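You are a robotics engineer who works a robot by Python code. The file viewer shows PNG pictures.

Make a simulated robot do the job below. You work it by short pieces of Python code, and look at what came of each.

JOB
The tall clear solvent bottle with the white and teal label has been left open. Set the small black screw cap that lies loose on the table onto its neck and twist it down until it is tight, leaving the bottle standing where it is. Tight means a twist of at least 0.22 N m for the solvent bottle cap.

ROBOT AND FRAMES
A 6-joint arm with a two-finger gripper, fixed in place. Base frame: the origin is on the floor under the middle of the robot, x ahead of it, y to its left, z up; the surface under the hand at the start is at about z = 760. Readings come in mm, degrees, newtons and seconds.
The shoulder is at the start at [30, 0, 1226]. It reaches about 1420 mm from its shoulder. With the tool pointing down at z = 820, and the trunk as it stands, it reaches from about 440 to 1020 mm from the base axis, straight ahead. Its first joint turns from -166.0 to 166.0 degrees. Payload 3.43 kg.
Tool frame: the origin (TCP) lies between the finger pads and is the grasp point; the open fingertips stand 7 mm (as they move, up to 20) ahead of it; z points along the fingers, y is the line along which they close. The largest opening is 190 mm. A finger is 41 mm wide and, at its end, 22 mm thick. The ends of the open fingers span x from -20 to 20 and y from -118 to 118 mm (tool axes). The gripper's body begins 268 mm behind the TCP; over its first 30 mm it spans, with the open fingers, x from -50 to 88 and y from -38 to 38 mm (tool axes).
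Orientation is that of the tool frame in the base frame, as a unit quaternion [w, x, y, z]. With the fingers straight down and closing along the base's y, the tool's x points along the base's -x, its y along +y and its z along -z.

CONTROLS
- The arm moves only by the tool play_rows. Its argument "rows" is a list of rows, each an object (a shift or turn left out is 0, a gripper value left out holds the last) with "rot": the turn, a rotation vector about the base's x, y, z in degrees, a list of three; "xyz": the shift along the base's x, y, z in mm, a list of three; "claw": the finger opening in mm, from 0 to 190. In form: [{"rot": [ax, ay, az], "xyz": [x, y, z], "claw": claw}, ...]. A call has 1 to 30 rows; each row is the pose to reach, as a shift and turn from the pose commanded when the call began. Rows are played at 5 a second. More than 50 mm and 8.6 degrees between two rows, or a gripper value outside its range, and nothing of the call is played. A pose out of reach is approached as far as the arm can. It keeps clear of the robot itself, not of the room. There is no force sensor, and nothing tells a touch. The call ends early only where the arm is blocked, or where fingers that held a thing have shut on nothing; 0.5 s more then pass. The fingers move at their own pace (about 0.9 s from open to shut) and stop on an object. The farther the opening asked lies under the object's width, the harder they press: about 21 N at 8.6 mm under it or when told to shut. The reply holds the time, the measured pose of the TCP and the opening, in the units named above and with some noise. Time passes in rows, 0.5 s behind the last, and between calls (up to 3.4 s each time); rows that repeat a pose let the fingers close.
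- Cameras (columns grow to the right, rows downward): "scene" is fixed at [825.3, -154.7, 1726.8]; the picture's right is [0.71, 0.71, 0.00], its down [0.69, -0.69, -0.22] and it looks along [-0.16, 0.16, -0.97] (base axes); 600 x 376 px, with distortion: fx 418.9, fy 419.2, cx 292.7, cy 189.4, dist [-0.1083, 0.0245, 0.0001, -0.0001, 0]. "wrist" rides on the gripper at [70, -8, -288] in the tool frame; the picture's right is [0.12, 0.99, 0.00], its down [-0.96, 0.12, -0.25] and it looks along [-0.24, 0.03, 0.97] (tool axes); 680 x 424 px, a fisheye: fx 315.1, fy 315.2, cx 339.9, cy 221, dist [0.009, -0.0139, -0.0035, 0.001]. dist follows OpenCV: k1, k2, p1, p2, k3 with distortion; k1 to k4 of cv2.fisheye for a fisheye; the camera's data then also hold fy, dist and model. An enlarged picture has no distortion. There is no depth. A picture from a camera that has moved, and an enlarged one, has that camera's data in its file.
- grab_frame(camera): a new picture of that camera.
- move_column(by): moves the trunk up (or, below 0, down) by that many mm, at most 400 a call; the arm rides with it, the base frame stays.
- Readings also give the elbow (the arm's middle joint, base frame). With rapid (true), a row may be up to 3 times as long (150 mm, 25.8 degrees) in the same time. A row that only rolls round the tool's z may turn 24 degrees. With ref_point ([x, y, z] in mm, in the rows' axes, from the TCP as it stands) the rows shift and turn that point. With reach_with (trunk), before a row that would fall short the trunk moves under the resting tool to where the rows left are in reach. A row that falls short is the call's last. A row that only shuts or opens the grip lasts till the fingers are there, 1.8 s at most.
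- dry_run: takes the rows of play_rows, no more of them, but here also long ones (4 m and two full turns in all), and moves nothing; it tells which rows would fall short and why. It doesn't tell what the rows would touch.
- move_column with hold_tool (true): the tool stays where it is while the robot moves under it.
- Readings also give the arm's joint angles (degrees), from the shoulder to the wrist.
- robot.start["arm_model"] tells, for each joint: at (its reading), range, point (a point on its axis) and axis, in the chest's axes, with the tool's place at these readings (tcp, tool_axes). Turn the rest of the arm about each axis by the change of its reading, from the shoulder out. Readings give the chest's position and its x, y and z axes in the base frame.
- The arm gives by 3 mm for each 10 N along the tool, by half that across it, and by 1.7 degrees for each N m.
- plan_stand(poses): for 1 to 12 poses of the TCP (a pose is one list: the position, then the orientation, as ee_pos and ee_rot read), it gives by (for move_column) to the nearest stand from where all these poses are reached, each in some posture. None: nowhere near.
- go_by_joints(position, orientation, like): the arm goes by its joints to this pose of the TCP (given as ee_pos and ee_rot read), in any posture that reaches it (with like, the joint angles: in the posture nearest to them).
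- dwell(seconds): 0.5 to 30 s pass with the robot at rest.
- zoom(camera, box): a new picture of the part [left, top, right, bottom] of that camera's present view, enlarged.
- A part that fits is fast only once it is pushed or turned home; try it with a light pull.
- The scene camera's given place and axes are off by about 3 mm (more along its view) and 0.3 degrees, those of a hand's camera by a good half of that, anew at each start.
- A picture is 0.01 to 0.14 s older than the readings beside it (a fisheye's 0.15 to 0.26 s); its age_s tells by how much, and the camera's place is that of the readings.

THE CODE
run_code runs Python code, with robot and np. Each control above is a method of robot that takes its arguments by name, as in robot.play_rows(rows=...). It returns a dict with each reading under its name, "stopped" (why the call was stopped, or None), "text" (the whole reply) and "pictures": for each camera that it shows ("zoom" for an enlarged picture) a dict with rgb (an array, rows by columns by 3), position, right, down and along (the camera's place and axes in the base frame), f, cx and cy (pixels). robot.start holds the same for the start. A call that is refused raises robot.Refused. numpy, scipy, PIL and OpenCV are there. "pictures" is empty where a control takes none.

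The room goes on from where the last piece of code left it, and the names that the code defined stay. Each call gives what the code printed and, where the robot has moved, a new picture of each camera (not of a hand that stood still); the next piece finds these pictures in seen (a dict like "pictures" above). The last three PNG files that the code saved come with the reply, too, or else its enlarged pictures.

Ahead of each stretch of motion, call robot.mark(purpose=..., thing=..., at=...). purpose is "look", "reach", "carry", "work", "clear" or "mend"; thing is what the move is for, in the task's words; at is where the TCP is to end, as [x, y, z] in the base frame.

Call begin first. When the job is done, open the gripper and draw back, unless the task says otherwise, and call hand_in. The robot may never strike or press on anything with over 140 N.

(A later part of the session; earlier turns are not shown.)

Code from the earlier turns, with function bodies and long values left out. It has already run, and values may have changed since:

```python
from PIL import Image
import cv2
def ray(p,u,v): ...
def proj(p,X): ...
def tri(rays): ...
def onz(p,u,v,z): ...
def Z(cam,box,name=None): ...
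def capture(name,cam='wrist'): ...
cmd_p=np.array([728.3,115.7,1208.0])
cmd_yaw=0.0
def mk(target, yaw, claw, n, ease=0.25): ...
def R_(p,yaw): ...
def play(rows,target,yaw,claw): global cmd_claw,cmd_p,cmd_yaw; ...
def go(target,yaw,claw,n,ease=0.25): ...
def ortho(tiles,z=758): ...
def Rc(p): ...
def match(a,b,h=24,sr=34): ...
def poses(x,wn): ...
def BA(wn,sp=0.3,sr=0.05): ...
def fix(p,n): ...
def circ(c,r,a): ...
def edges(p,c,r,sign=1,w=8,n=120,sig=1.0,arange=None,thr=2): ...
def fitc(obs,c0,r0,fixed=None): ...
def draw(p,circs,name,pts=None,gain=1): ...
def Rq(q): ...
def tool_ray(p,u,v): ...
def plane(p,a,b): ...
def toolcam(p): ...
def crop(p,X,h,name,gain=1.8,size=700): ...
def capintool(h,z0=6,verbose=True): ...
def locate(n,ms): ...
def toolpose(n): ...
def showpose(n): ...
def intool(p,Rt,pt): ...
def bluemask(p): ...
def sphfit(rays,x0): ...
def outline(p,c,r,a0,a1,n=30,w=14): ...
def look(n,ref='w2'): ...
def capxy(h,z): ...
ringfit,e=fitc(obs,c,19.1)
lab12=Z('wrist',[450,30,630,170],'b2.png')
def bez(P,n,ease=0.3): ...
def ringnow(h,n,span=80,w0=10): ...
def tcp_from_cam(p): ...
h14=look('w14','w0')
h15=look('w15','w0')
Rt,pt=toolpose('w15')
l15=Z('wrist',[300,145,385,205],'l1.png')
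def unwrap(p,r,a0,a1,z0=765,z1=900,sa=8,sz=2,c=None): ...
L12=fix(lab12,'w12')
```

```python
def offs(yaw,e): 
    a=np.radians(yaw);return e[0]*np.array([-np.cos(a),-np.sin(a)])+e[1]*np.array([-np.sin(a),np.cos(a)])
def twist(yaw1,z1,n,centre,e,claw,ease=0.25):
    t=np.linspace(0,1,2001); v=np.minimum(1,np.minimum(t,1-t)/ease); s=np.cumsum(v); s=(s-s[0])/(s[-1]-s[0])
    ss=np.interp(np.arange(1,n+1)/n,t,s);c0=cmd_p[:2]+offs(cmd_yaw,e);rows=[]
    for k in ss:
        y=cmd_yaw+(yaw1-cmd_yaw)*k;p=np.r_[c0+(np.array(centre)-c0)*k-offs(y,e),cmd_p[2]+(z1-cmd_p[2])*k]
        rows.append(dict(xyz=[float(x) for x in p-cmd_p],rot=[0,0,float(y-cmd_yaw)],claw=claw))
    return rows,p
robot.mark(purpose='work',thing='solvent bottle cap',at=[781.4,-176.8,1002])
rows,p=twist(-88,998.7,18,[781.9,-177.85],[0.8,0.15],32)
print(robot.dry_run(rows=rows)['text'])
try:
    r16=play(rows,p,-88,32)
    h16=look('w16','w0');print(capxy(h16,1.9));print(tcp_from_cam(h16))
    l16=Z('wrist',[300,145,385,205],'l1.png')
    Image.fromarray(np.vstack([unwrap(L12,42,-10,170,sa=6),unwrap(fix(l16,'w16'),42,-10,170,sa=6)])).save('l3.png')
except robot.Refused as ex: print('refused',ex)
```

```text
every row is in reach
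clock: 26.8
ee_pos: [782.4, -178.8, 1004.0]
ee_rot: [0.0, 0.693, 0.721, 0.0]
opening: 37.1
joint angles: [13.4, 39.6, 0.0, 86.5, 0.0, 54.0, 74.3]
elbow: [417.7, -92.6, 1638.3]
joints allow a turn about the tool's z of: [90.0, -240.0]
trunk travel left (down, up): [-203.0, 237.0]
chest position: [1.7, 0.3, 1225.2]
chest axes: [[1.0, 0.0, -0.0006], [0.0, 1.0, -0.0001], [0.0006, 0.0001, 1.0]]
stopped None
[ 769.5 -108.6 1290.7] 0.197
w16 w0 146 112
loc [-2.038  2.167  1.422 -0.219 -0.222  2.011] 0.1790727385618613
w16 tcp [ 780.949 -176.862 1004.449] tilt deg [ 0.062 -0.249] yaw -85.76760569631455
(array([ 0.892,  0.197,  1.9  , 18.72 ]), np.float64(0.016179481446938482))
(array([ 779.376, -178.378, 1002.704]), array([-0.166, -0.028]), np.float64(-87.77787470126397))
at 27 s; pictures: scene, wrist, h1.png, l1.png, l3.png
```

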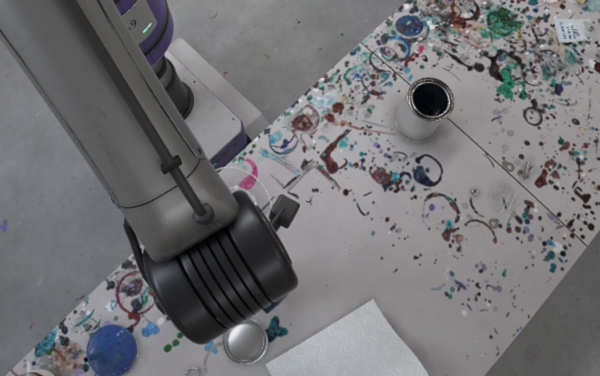

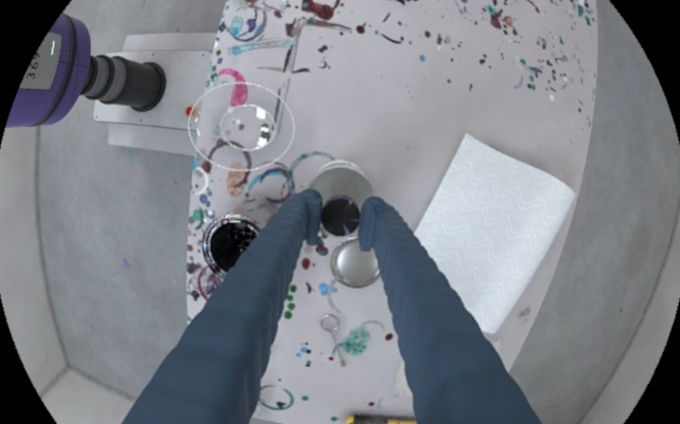

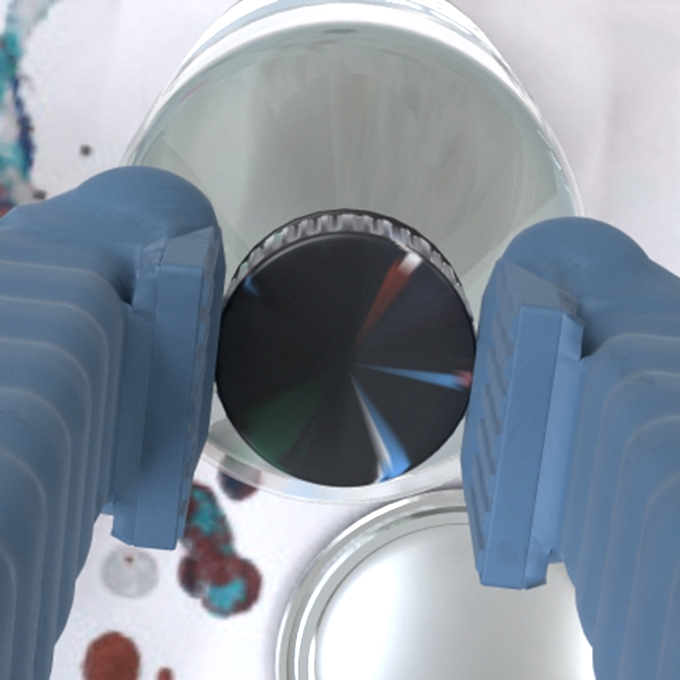

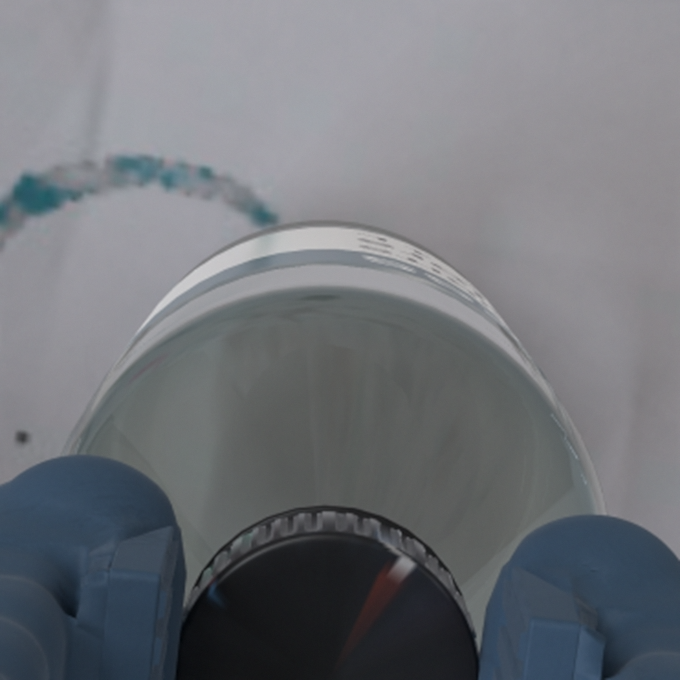

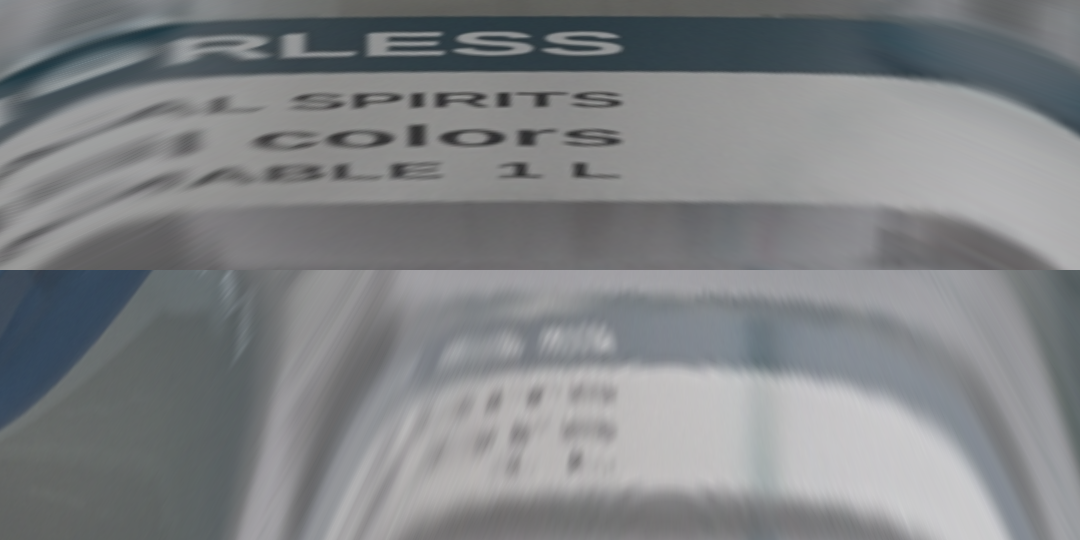

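```python
def label(n):
    l=Z('wrist',[300,145,385,205]);q=fix(l,n)
    az=np.degrees(np.arctan2(*(q['position'][:2]-ringfit[:2])[[1,0]]));print('camera azimuth',az)
    Image.fromarray(np.vstack([unwrap(L12,42,-60,130,sa=6),unwrap(q,42,-60,130,sa=6),unwrap(fix(l15,'w15'),42,-60,130,sa=6)])).save('l3.png');return l
rows,p=twist(-181,997.9,8,[781.9,-177.6],[0.8,0.15],32,0.4)
print(robot.dry_run(rows=rows)['text'])
r17=play(rows,p,-181,32)
h17=look('w17','w0');print(capxy(h17,1.9));print(tcp_from_cam(h17));l17=label('w17')
```

```text
every row is in reach
clock: 28.6
ee_pos: [780.8, -175.6, 1003.5]
ee_rot: [-0.001, 1.0, -0.007, -0.001]
opening: 37.1
joint angles: [13.3, 39.5, 0.0, 86.6, 0.2, 54.0, 167.5]
elbow: [414.1, -93.2, 1636.9]
joints allow a turn about the tool's z of: [0.0, -340.0]
trunk travel left (down, up): [-203.0, 237.0]
chest position: [1.4, 0.5, 1225.2]
chest axes: [[1.0, 0.0, -0.0004], [0.0, 1.0, -0.0002], [0.0004, 0.0002, 1.0]]
stopped None
[ 851.6 -170.  1289.7] 0.222
w17 w0 364 325
loc [-1.067  3.139  1.253 -0.011  0.033  2.278] 0.17731009037341242
w17 tcp [ 780.172 -175.737 1003.077] tilt deg [-0.122  0.165] yaw -178.63457757950178
(array([ 0.843,  0.212,  1.9  , 18.72 ]), np.float64(0.021734841578657793))
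(array([ 781.067, -175.977, 1001.781]), array([-0.082,  0.181]), np.float64(179.08799933564393))
camera azimuth 8.769487243584049
at 29 s; pictures: scene, wrist, h1.png, l3.png
```

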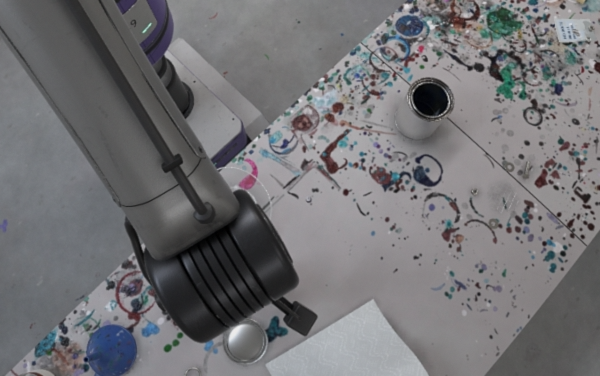

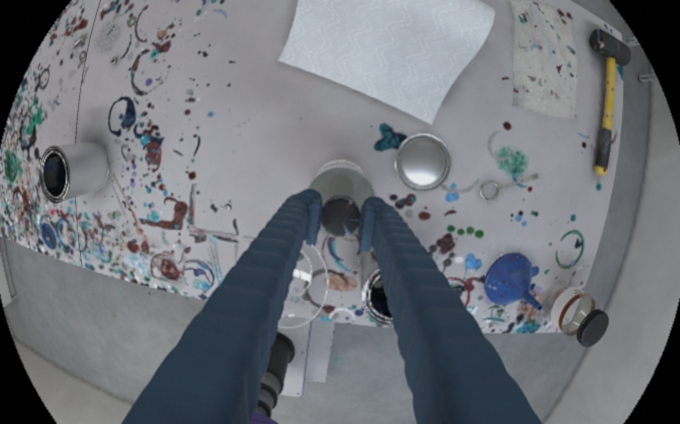

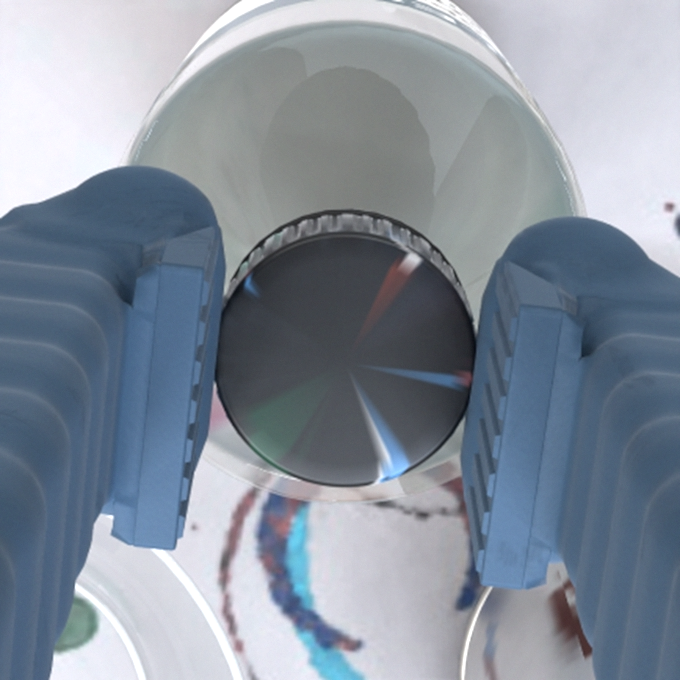

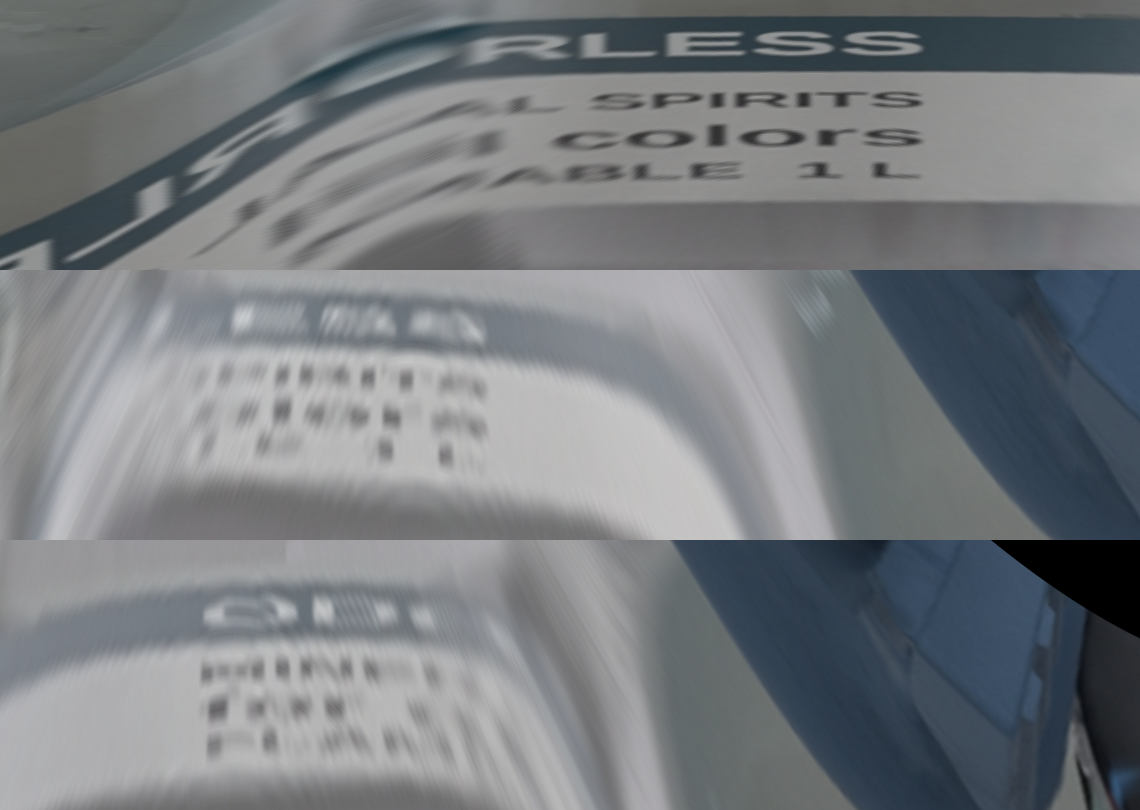

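```python
r=robot.dwell(seconds=0.5);print(r['text'])
h18=look('w18','w0');print(tcp_from_cam(h18));l18=label('w18')
```

```text
clock: 29.2
ee_pos: [780.9, -175.7, 1003.5]
ee_rot: [-0.001, 1.0, -0.008, -0.001]
opening: 37.1
joint angles: [13.3, 39.5, 0.0, 86.6, 0.2, 54.0, 167.6]
elbow: [414.1, -93.2, 1636.9]
trunk travel left (down, up): [-203.0, 237.0]
chest position: [1.4, 0.5, 1225.2]
chest axes: [[1.0, 0.0, -0.0004], [0.0, 1.0, -0.0002], [0.0004, 0.0002, 1.0]]
[ 851.6 -170.1 1289.7] 0.199
w18 w0 371 348
loc [ 0.07   0.229  1.446 -0.01   0.08  -0.013] 0.12180137427787466
w18 tcp [ 780.806 -175.794 1003.309] tilt deg [-0.147  0.171] yaw 179.0046689144881
(array([ 781.14 , -175.987, 1001.761]), array([-0.066,  0.181]), np.float64(179.01757950491063))
camera azimuth 6.241990255783559
at 29 s; pictures: scene, wrist, h1.png, l3.png
```

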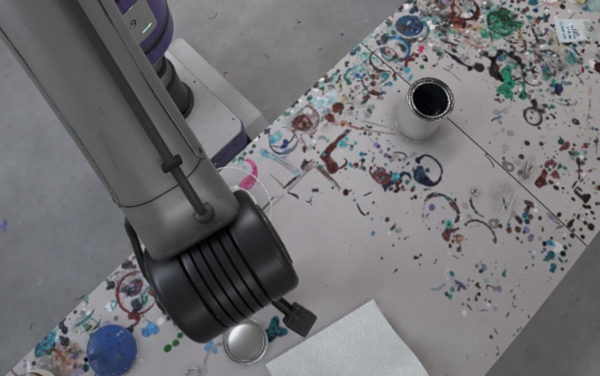

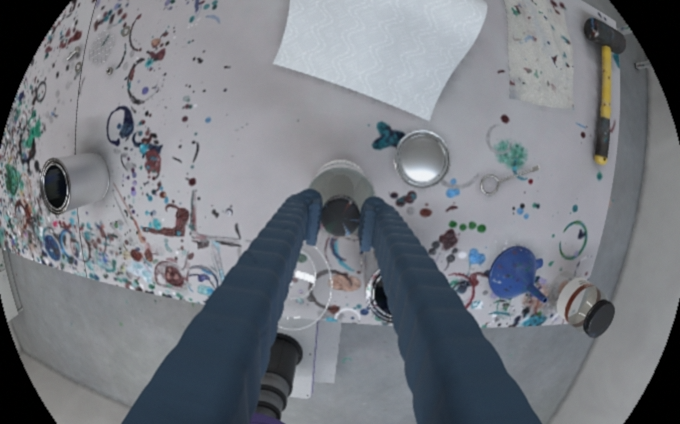

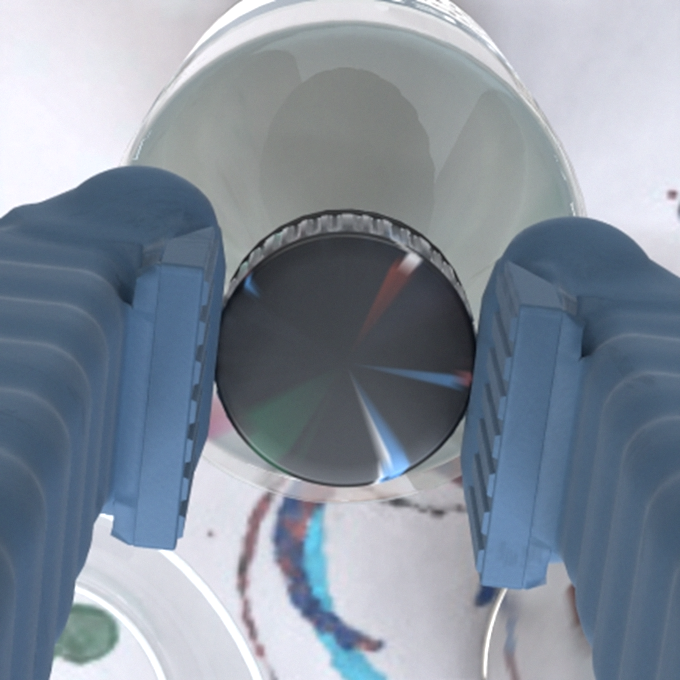

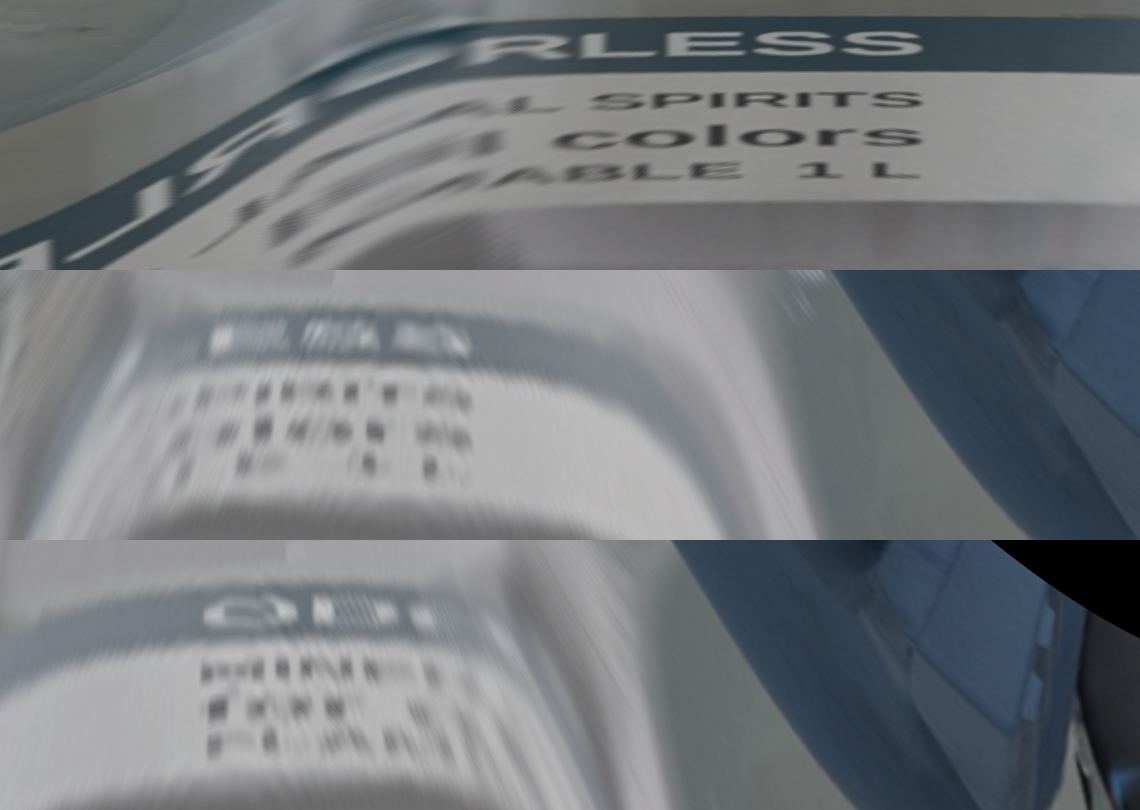

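```python
robot.mark(purpose='mend',thing='solvent bottle',at=[781.4,-176.8,1003.5])
rows,p=twist(-88,1003.0,9,[781.9,-177.6],[0.8,0.15],32,0.4)
dz=1003.0-cmd_p[2]
for r_ in rows: r_['xyz'][2]=float(dz)
rows=[dict(xyz=[0,0,float(dz*0.6)],claw=32),dict(xyz=[0,0,float(dz)],claw=32)]+rows
r19=play(rows,p,-88,32)
h19=look('w19','w0');print(capxy(h19,1.9));print(tcp_from_cam(h19));l19=label('w19')
```

```text
clock: 31.6
ee_pos: [782.7, -177.2, 1002.9]
ee_rot: [0.0, 0.695, 0.719, -0.002]
opening: 37.1
joint angles: [13.2, 39.5, 0.0, 86.5, -0.2, 54.0, 74.9]
elbow: [414.1, -93.2, 1636.9]
joints allow a turn about the tool's z of: [90.0, -240.0]
trunk travel left (down, up): [-203.0, 237.0]
chest position: [2.3, 0.3, 1225.2]
chest axes: [[1.0, 0.0, -0.0012], [0.0, 1.0, 0.0], [0.0012, 0.0, 1.0]]
stopped None
[ 770.4 -105.8 1290. ] 0.218
w19 w0 149 137
loc [ 3.063 -1.254  1.144  0.112 -0.037 -1.703] 0.1658231579767952
w19 tcp [ 780.768 -177.551 1003.238] tilt deg [-0.188 -0.099] yaw -89.76782867022555
(array([ 0.912,  0.218,  1.9  , 18.72 ]), np.float64(0.01590071066629939))
(array([ 779.65 , -176.577, 1002.227]), array([-0.221, -0.216]), np.float64(-88.06524949079059))
camera azimuth 97.60266229170595
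at 32 s; pictures: scene, wrist, h1.png, l3.png
```

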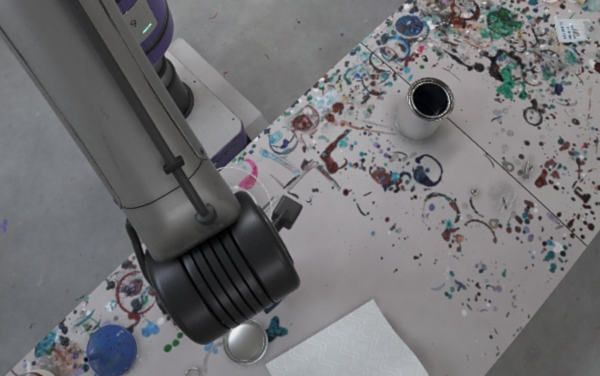

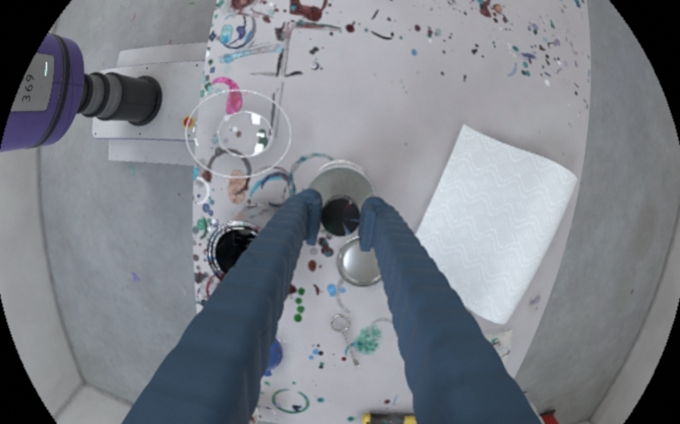

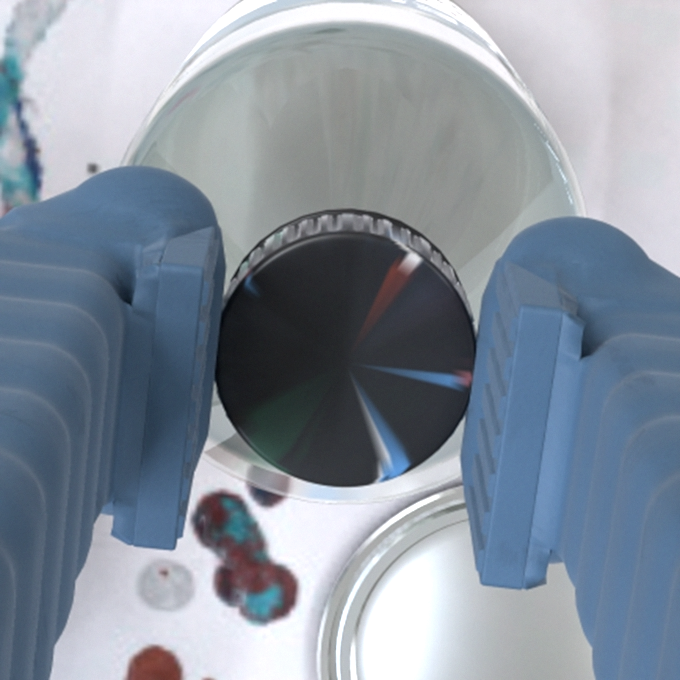

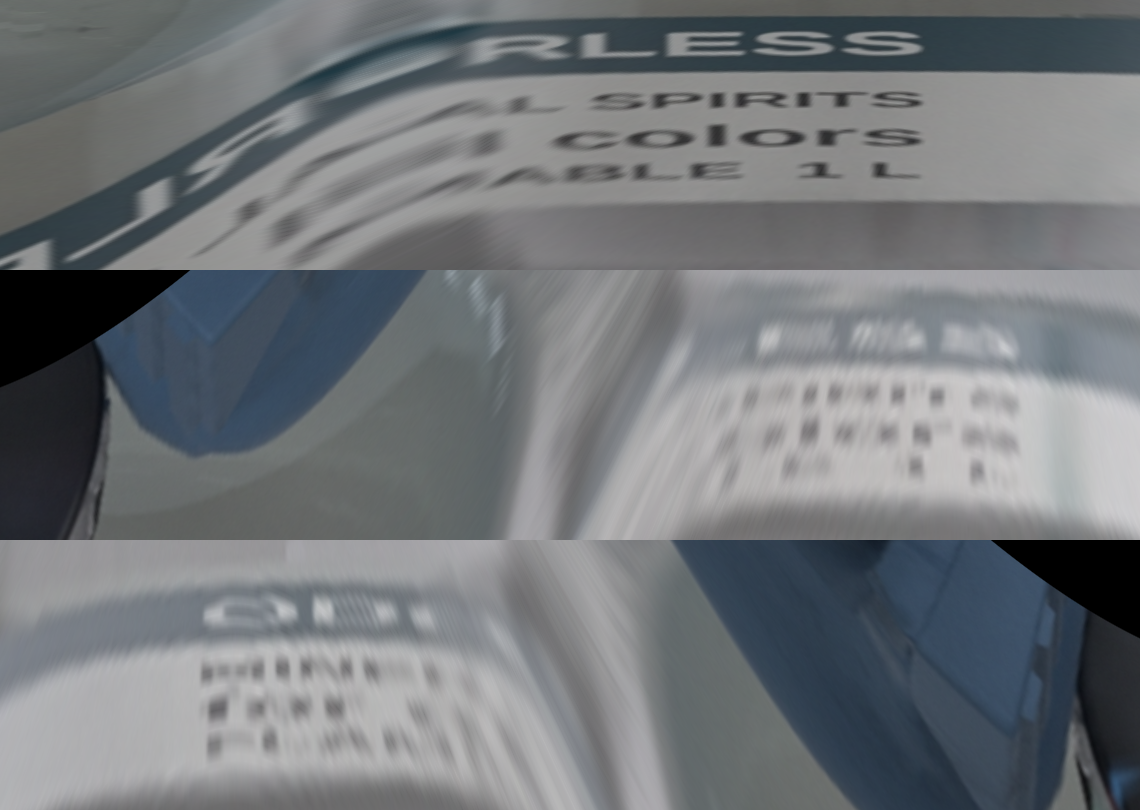

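```python
robot.mark(purpose='work',thing='solvent bottle cap',at=[781.4,-176.8,1003])
rows,p=twist(-110,991.5,7,[781.9,-177.6],[0.8,0.15],26,0.3)
dz=float(991.5-cmd_p[2])
for r_ in rows: r_['xyz'][2]=dz
rows=[dict(xyz=[0,0,-3],claw=32),dict(xyz=[0,0,-5],claw=26),dict(xyz=[0,0,-7],claw=26),dict(xyz=[0,0,-9.5],claw=26),dict(xyz=[0,0,dz],claw=26)]+rows
r20=play(rows,p,-110,26)
h20=look('w20','w0');print(capxy(h20,1.9));print(tcp_from_cam(h20));l20=label('w20')
```

```text
clock: 34.3
ee_pos: [781.0, -177.9, 1002.6]
ee_rot: [0.001, 0.816, 0.578, -0.002]
opening: 37.1
joint angles: [13.3, 39.6, 0.0, 86.5, -0.1, 53.9, 96.0]
elbow: [417.3, -89.9, 1634.8]
joints allow a turn about the tool's z of: [70.0, -270.0]
trunk travel left (down, up): [-203.0, 237.0]
chest position: [-0.6, 0.6, 1223.9]
chest axes: [[1.0, 0.0, 0.0002], [0.0, 1.0, -0.0002], [-0.0002, 0.0002, 1.0]]
stopped None
[ 796.6 -109.1 1289.4] 0.22
w20 w0 209 191
loc [-0.759  1.293  1.633 -0.015  0.027  0.601] 0.12151366109722542
w20 tcp [ 780.753 -177.251 1003.185] tilt deg [-0.036 -0.118] yaw -108.74618623442704
(array([ 0.886,  0.179,  1.9  , 18.72 ]), np.float64(0.0218141437456012))
(array([ 780.904, -178.315, 1001.527]), array([-0.011, -0.103]), np.float64(-109.34747304220555))
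camera azimuth 79.168051139874
at 34 s; pictures: scene, wrist, h1.png, l3.png
```

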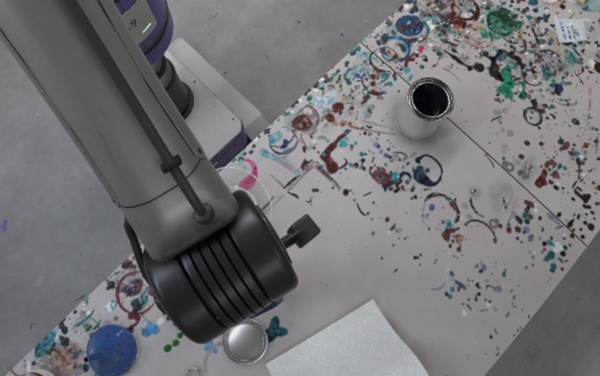

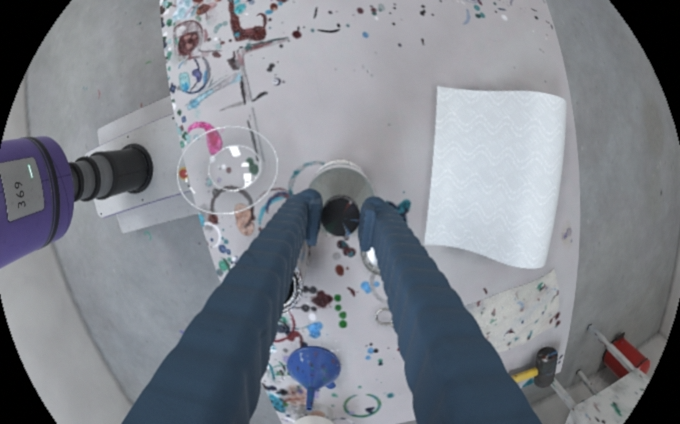

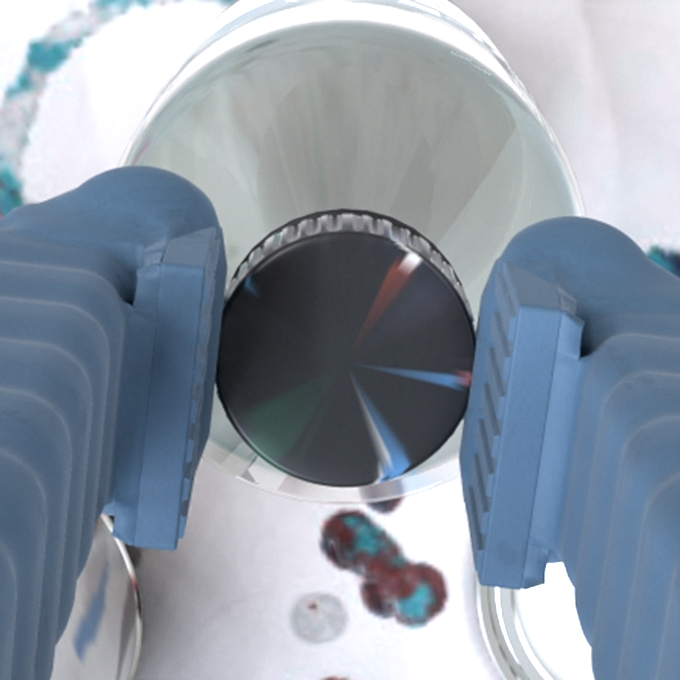

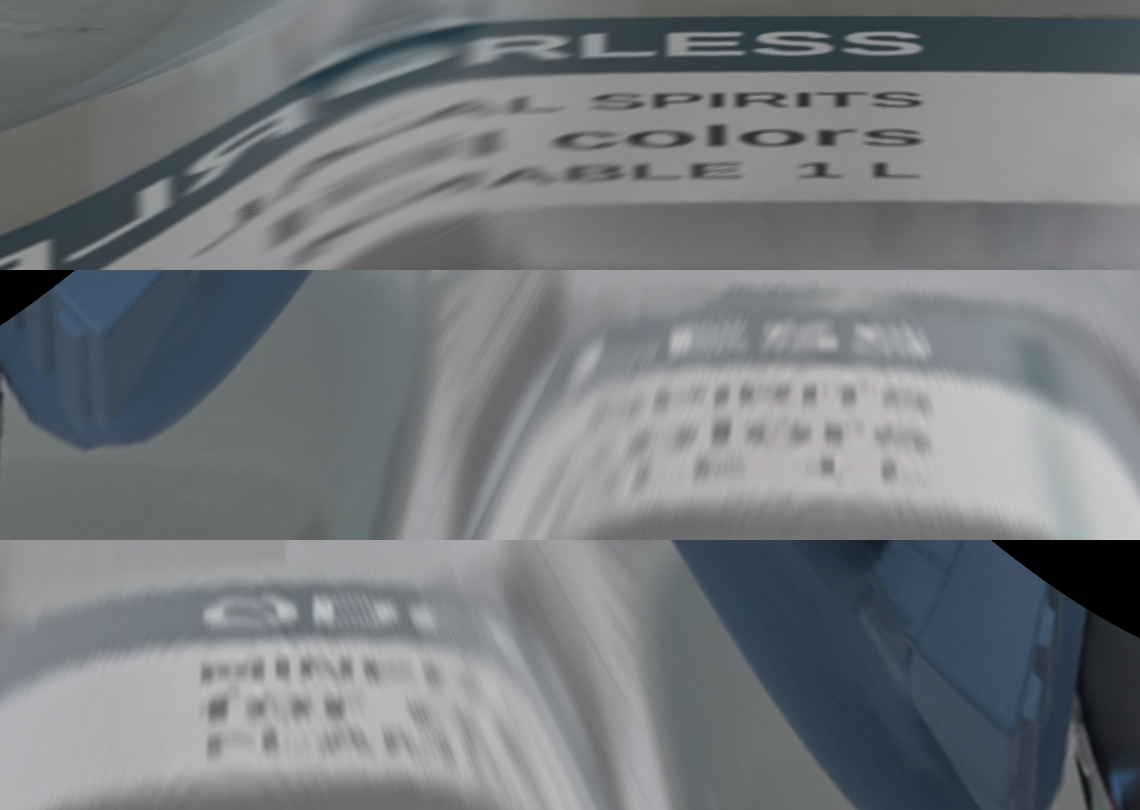

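```python
r=robot.dwell(seconds=0.5);print(r['text'])
h21=look('w21','w0');print(tcp_from_cam(h21));l21=label('w21')
robot.mark(purpose='clear',thing='solvent bottle cap',at=[740,-60,1150])
dz=float(1001.8-cmd_p[2])
r22=play([dict(xyz=[0,0,dz*0.35],claw=26),dict(xyz=[0,0,dz*0.75],claw=26),dict(xyz=[0,0,dz],claw=33),dict(xyz=[0,0,dz],claw=45),dict(xyz=[0,0,dz+2],claw=62)],cmd_p+[0,0,dz+2],-110,62)
h22=look('w22','w0');print(tcp_from_cam(h22));l22=label('w22')
Image.fromarray(np.vstack([unwrap(L12,42,20,130,sa=10),unwrap(fix(l21,'w21'),42,20,130,sa=10),unwrap(fix(l22,'w22'),42,20,130,sa=10)])).save('l3.png')
```

```text
clock: 34.8
ee_pos: [781.0, -177.9, 1002.5]
ee_rot: [-0.001, 0.816, 0.578, 0.0]
opening: 37.1
joint angles: [13.3, 39.6, 0.0, 86.5, -0.1, 53.9, 96.1]
elbow: [417.3, -89.9, 1634.8]
trunk travel left (down, up): [-203.0, 237.0]
chest position: [-0.6, 0.5, 1223.9]
chest axes: [[1.0, 0.0, 0.0002], [0.0, 1.0, -0.0002], [-0.0002, 0.0002, 1.0]]
[ 796.6 -109.2 1289.4] 0.197
w21 w0 220 192
loc [-0.393  1.054  1.765 -0.012 -0.013  0.046] 0.10346442767802903
w21 tcp [ 780.585 -177.31  1003.277] tilt deg [ 0.017 -0.096] yaw -109.40090890735186
(array([ 780.857, -178.29 , 1001.499]), array([ 0.004, -0.084]), np.float64(-109.44736522367066))
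camera azimuth 78.82558281781021
clock: 36.1
ee_pos: [781.7, -178.3, 1005.6]
ee_rot: [-0.001, 0.819, 0.574, -0.002]
opening: 62.1
joint angles: [13.3, 39.4, 0.0, 86.4, -0.1, 54.3, 96.7]
elbow: [415.0, -89.7, 1638.3]
joints allow a turn about the tool's z of: [70.0, -270.0]
trunk travel left (down, up): [-203.0, 237.0]
chest position: [1.0, -0.4, 1222.3]
chest axes: [[1.0, 0.0, -0.0009], [0.0, 1.0, 0.0], [0.0009, 0.0, 1.0]]
stopped None
[ 798.3 -109.3 1292.9] 0.205
w22 w0 221 207
loc [-0.366  1.467 -2.009 -0.039 -0.035 -0.022] 0.12111474588473009
w22 tcp [ 780.37  -176.705 1003.045] tilt deg [-0.237 -0.068] yaw -109.95529640063971
(array([ 780.587, -177.982, 1005.016]), array([-0.272, -0.03 ]), np.float64(-109.93334282042265))
camera azimuth 77.51480558785423
at 36 s; pictures: scene, wrist, h1.png, l3.png
```

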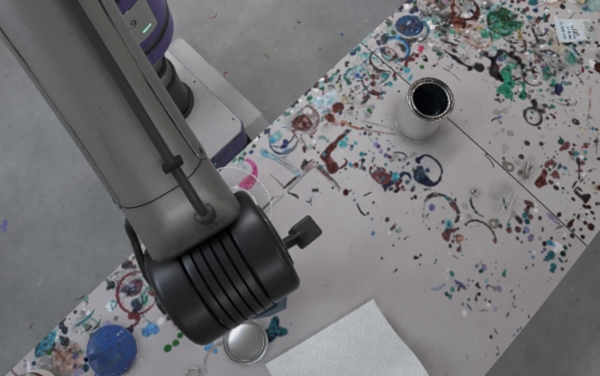

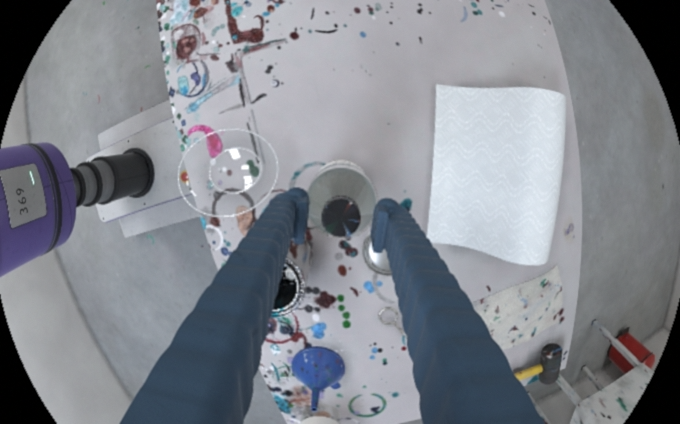

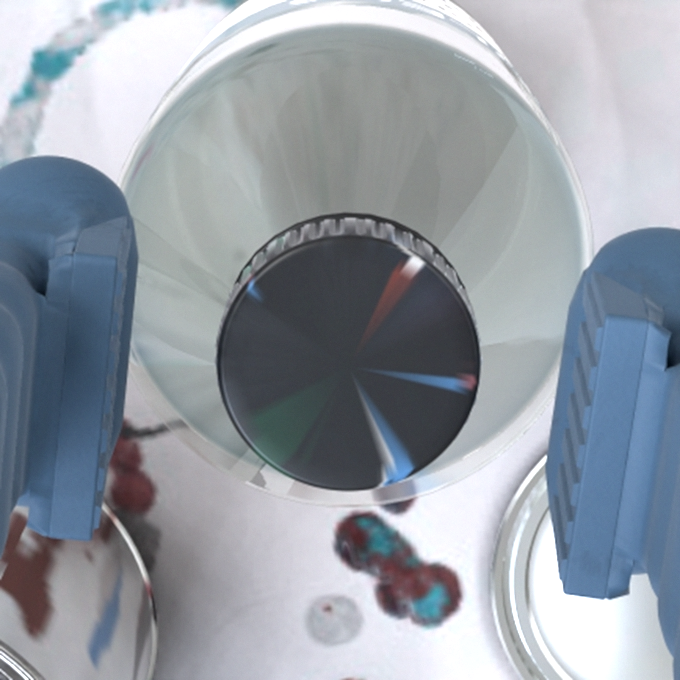

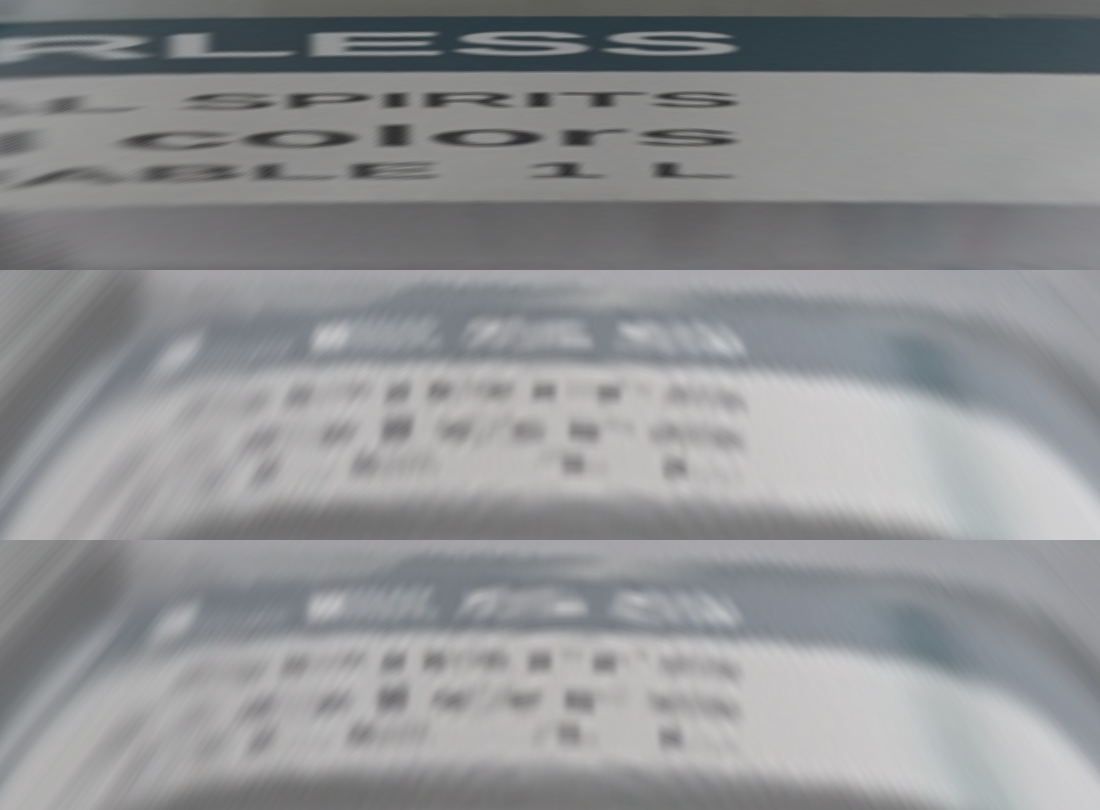

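```python
end=np.array([745.,-30,1115])
robot.mark(purpose='clear',thing='solvent bottle cap',at=[float(x) for x in end])
Bz,ss=bez([cmd_p,cmd_p+[0,0,95],end+[18,-80,0],end],11)
rows=[dict(xyz=[float(x) for x in b-cmd_p],claw=float(62+38*min(1,(i+1)/4))) for i,b in enumerate(Bz)]
r23=play(rows,end,-110,100)
e1=Z('scene',[235,250,295,310],'e1.png')
u,v=proj(r23['pictures']['wrist'] if 'wrist' in r23['pictures'] else robot.grab_frame(camera='wrist')['pictures']['wrist'],[781.5,-176.7,960])[0];print(u,v)
v=min(v,370)
e2=Z('wrist',[u-50,v-50,u+50,v+50],'e2.png')
E1=fix(e1,'s0');c=[781.6,-176.6,1001.3]
print(fitc([(E1,edges(E1,c,18.7,1,10))],c,18.7,fixed={2:1001.3}))
```

```text
clock: 38.7
ee_pos: [743.8, -27.7, 1116.5]
ee_rot: [0.0, 0.819, 0.574, -0.003]
opening: 100.2
joint angles: [2.2, 29.1, 0.0, 89.9, -0.2, 61.2, 107.8]
elbow: [348.1, -13.5, 1703.0]
joints allow a turn about the tool's z of: [60.0, -280.0]
trunk travel left (down, up): [-203.0, 237.0]
chest position: [1.1, -0.3, 1222.3]
chest axes: [[1.0, 0.0, -0.001], [0.0, 1.0, 0.0], [0.001, 0.0, 1.0]]
stopped None
384.92126750875843 278.1207324905703
(array([ 781.216, -176.592, 1001.3  ,   18.734]), np.float64(0.0471101745540885))
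at 39 s; pictures: scene, wrist, e1.png, e2.png
```

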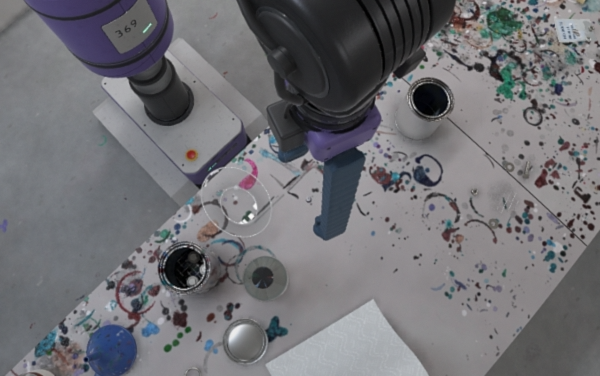

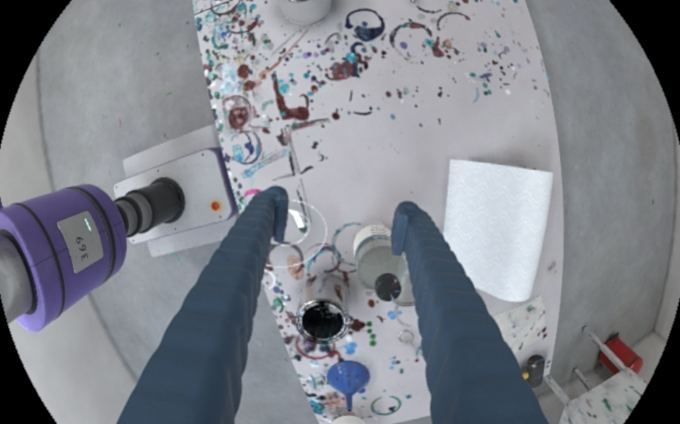

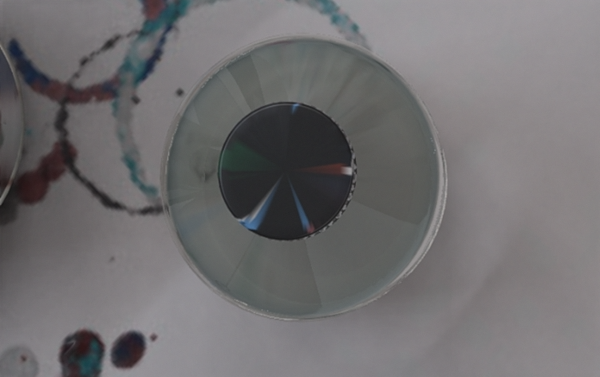

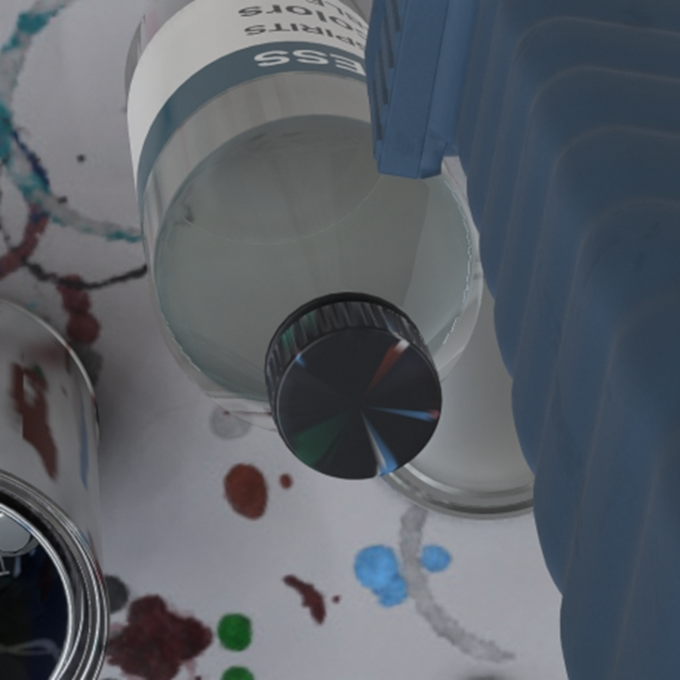

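Request:
hand_in()

```text
Handed in.
```

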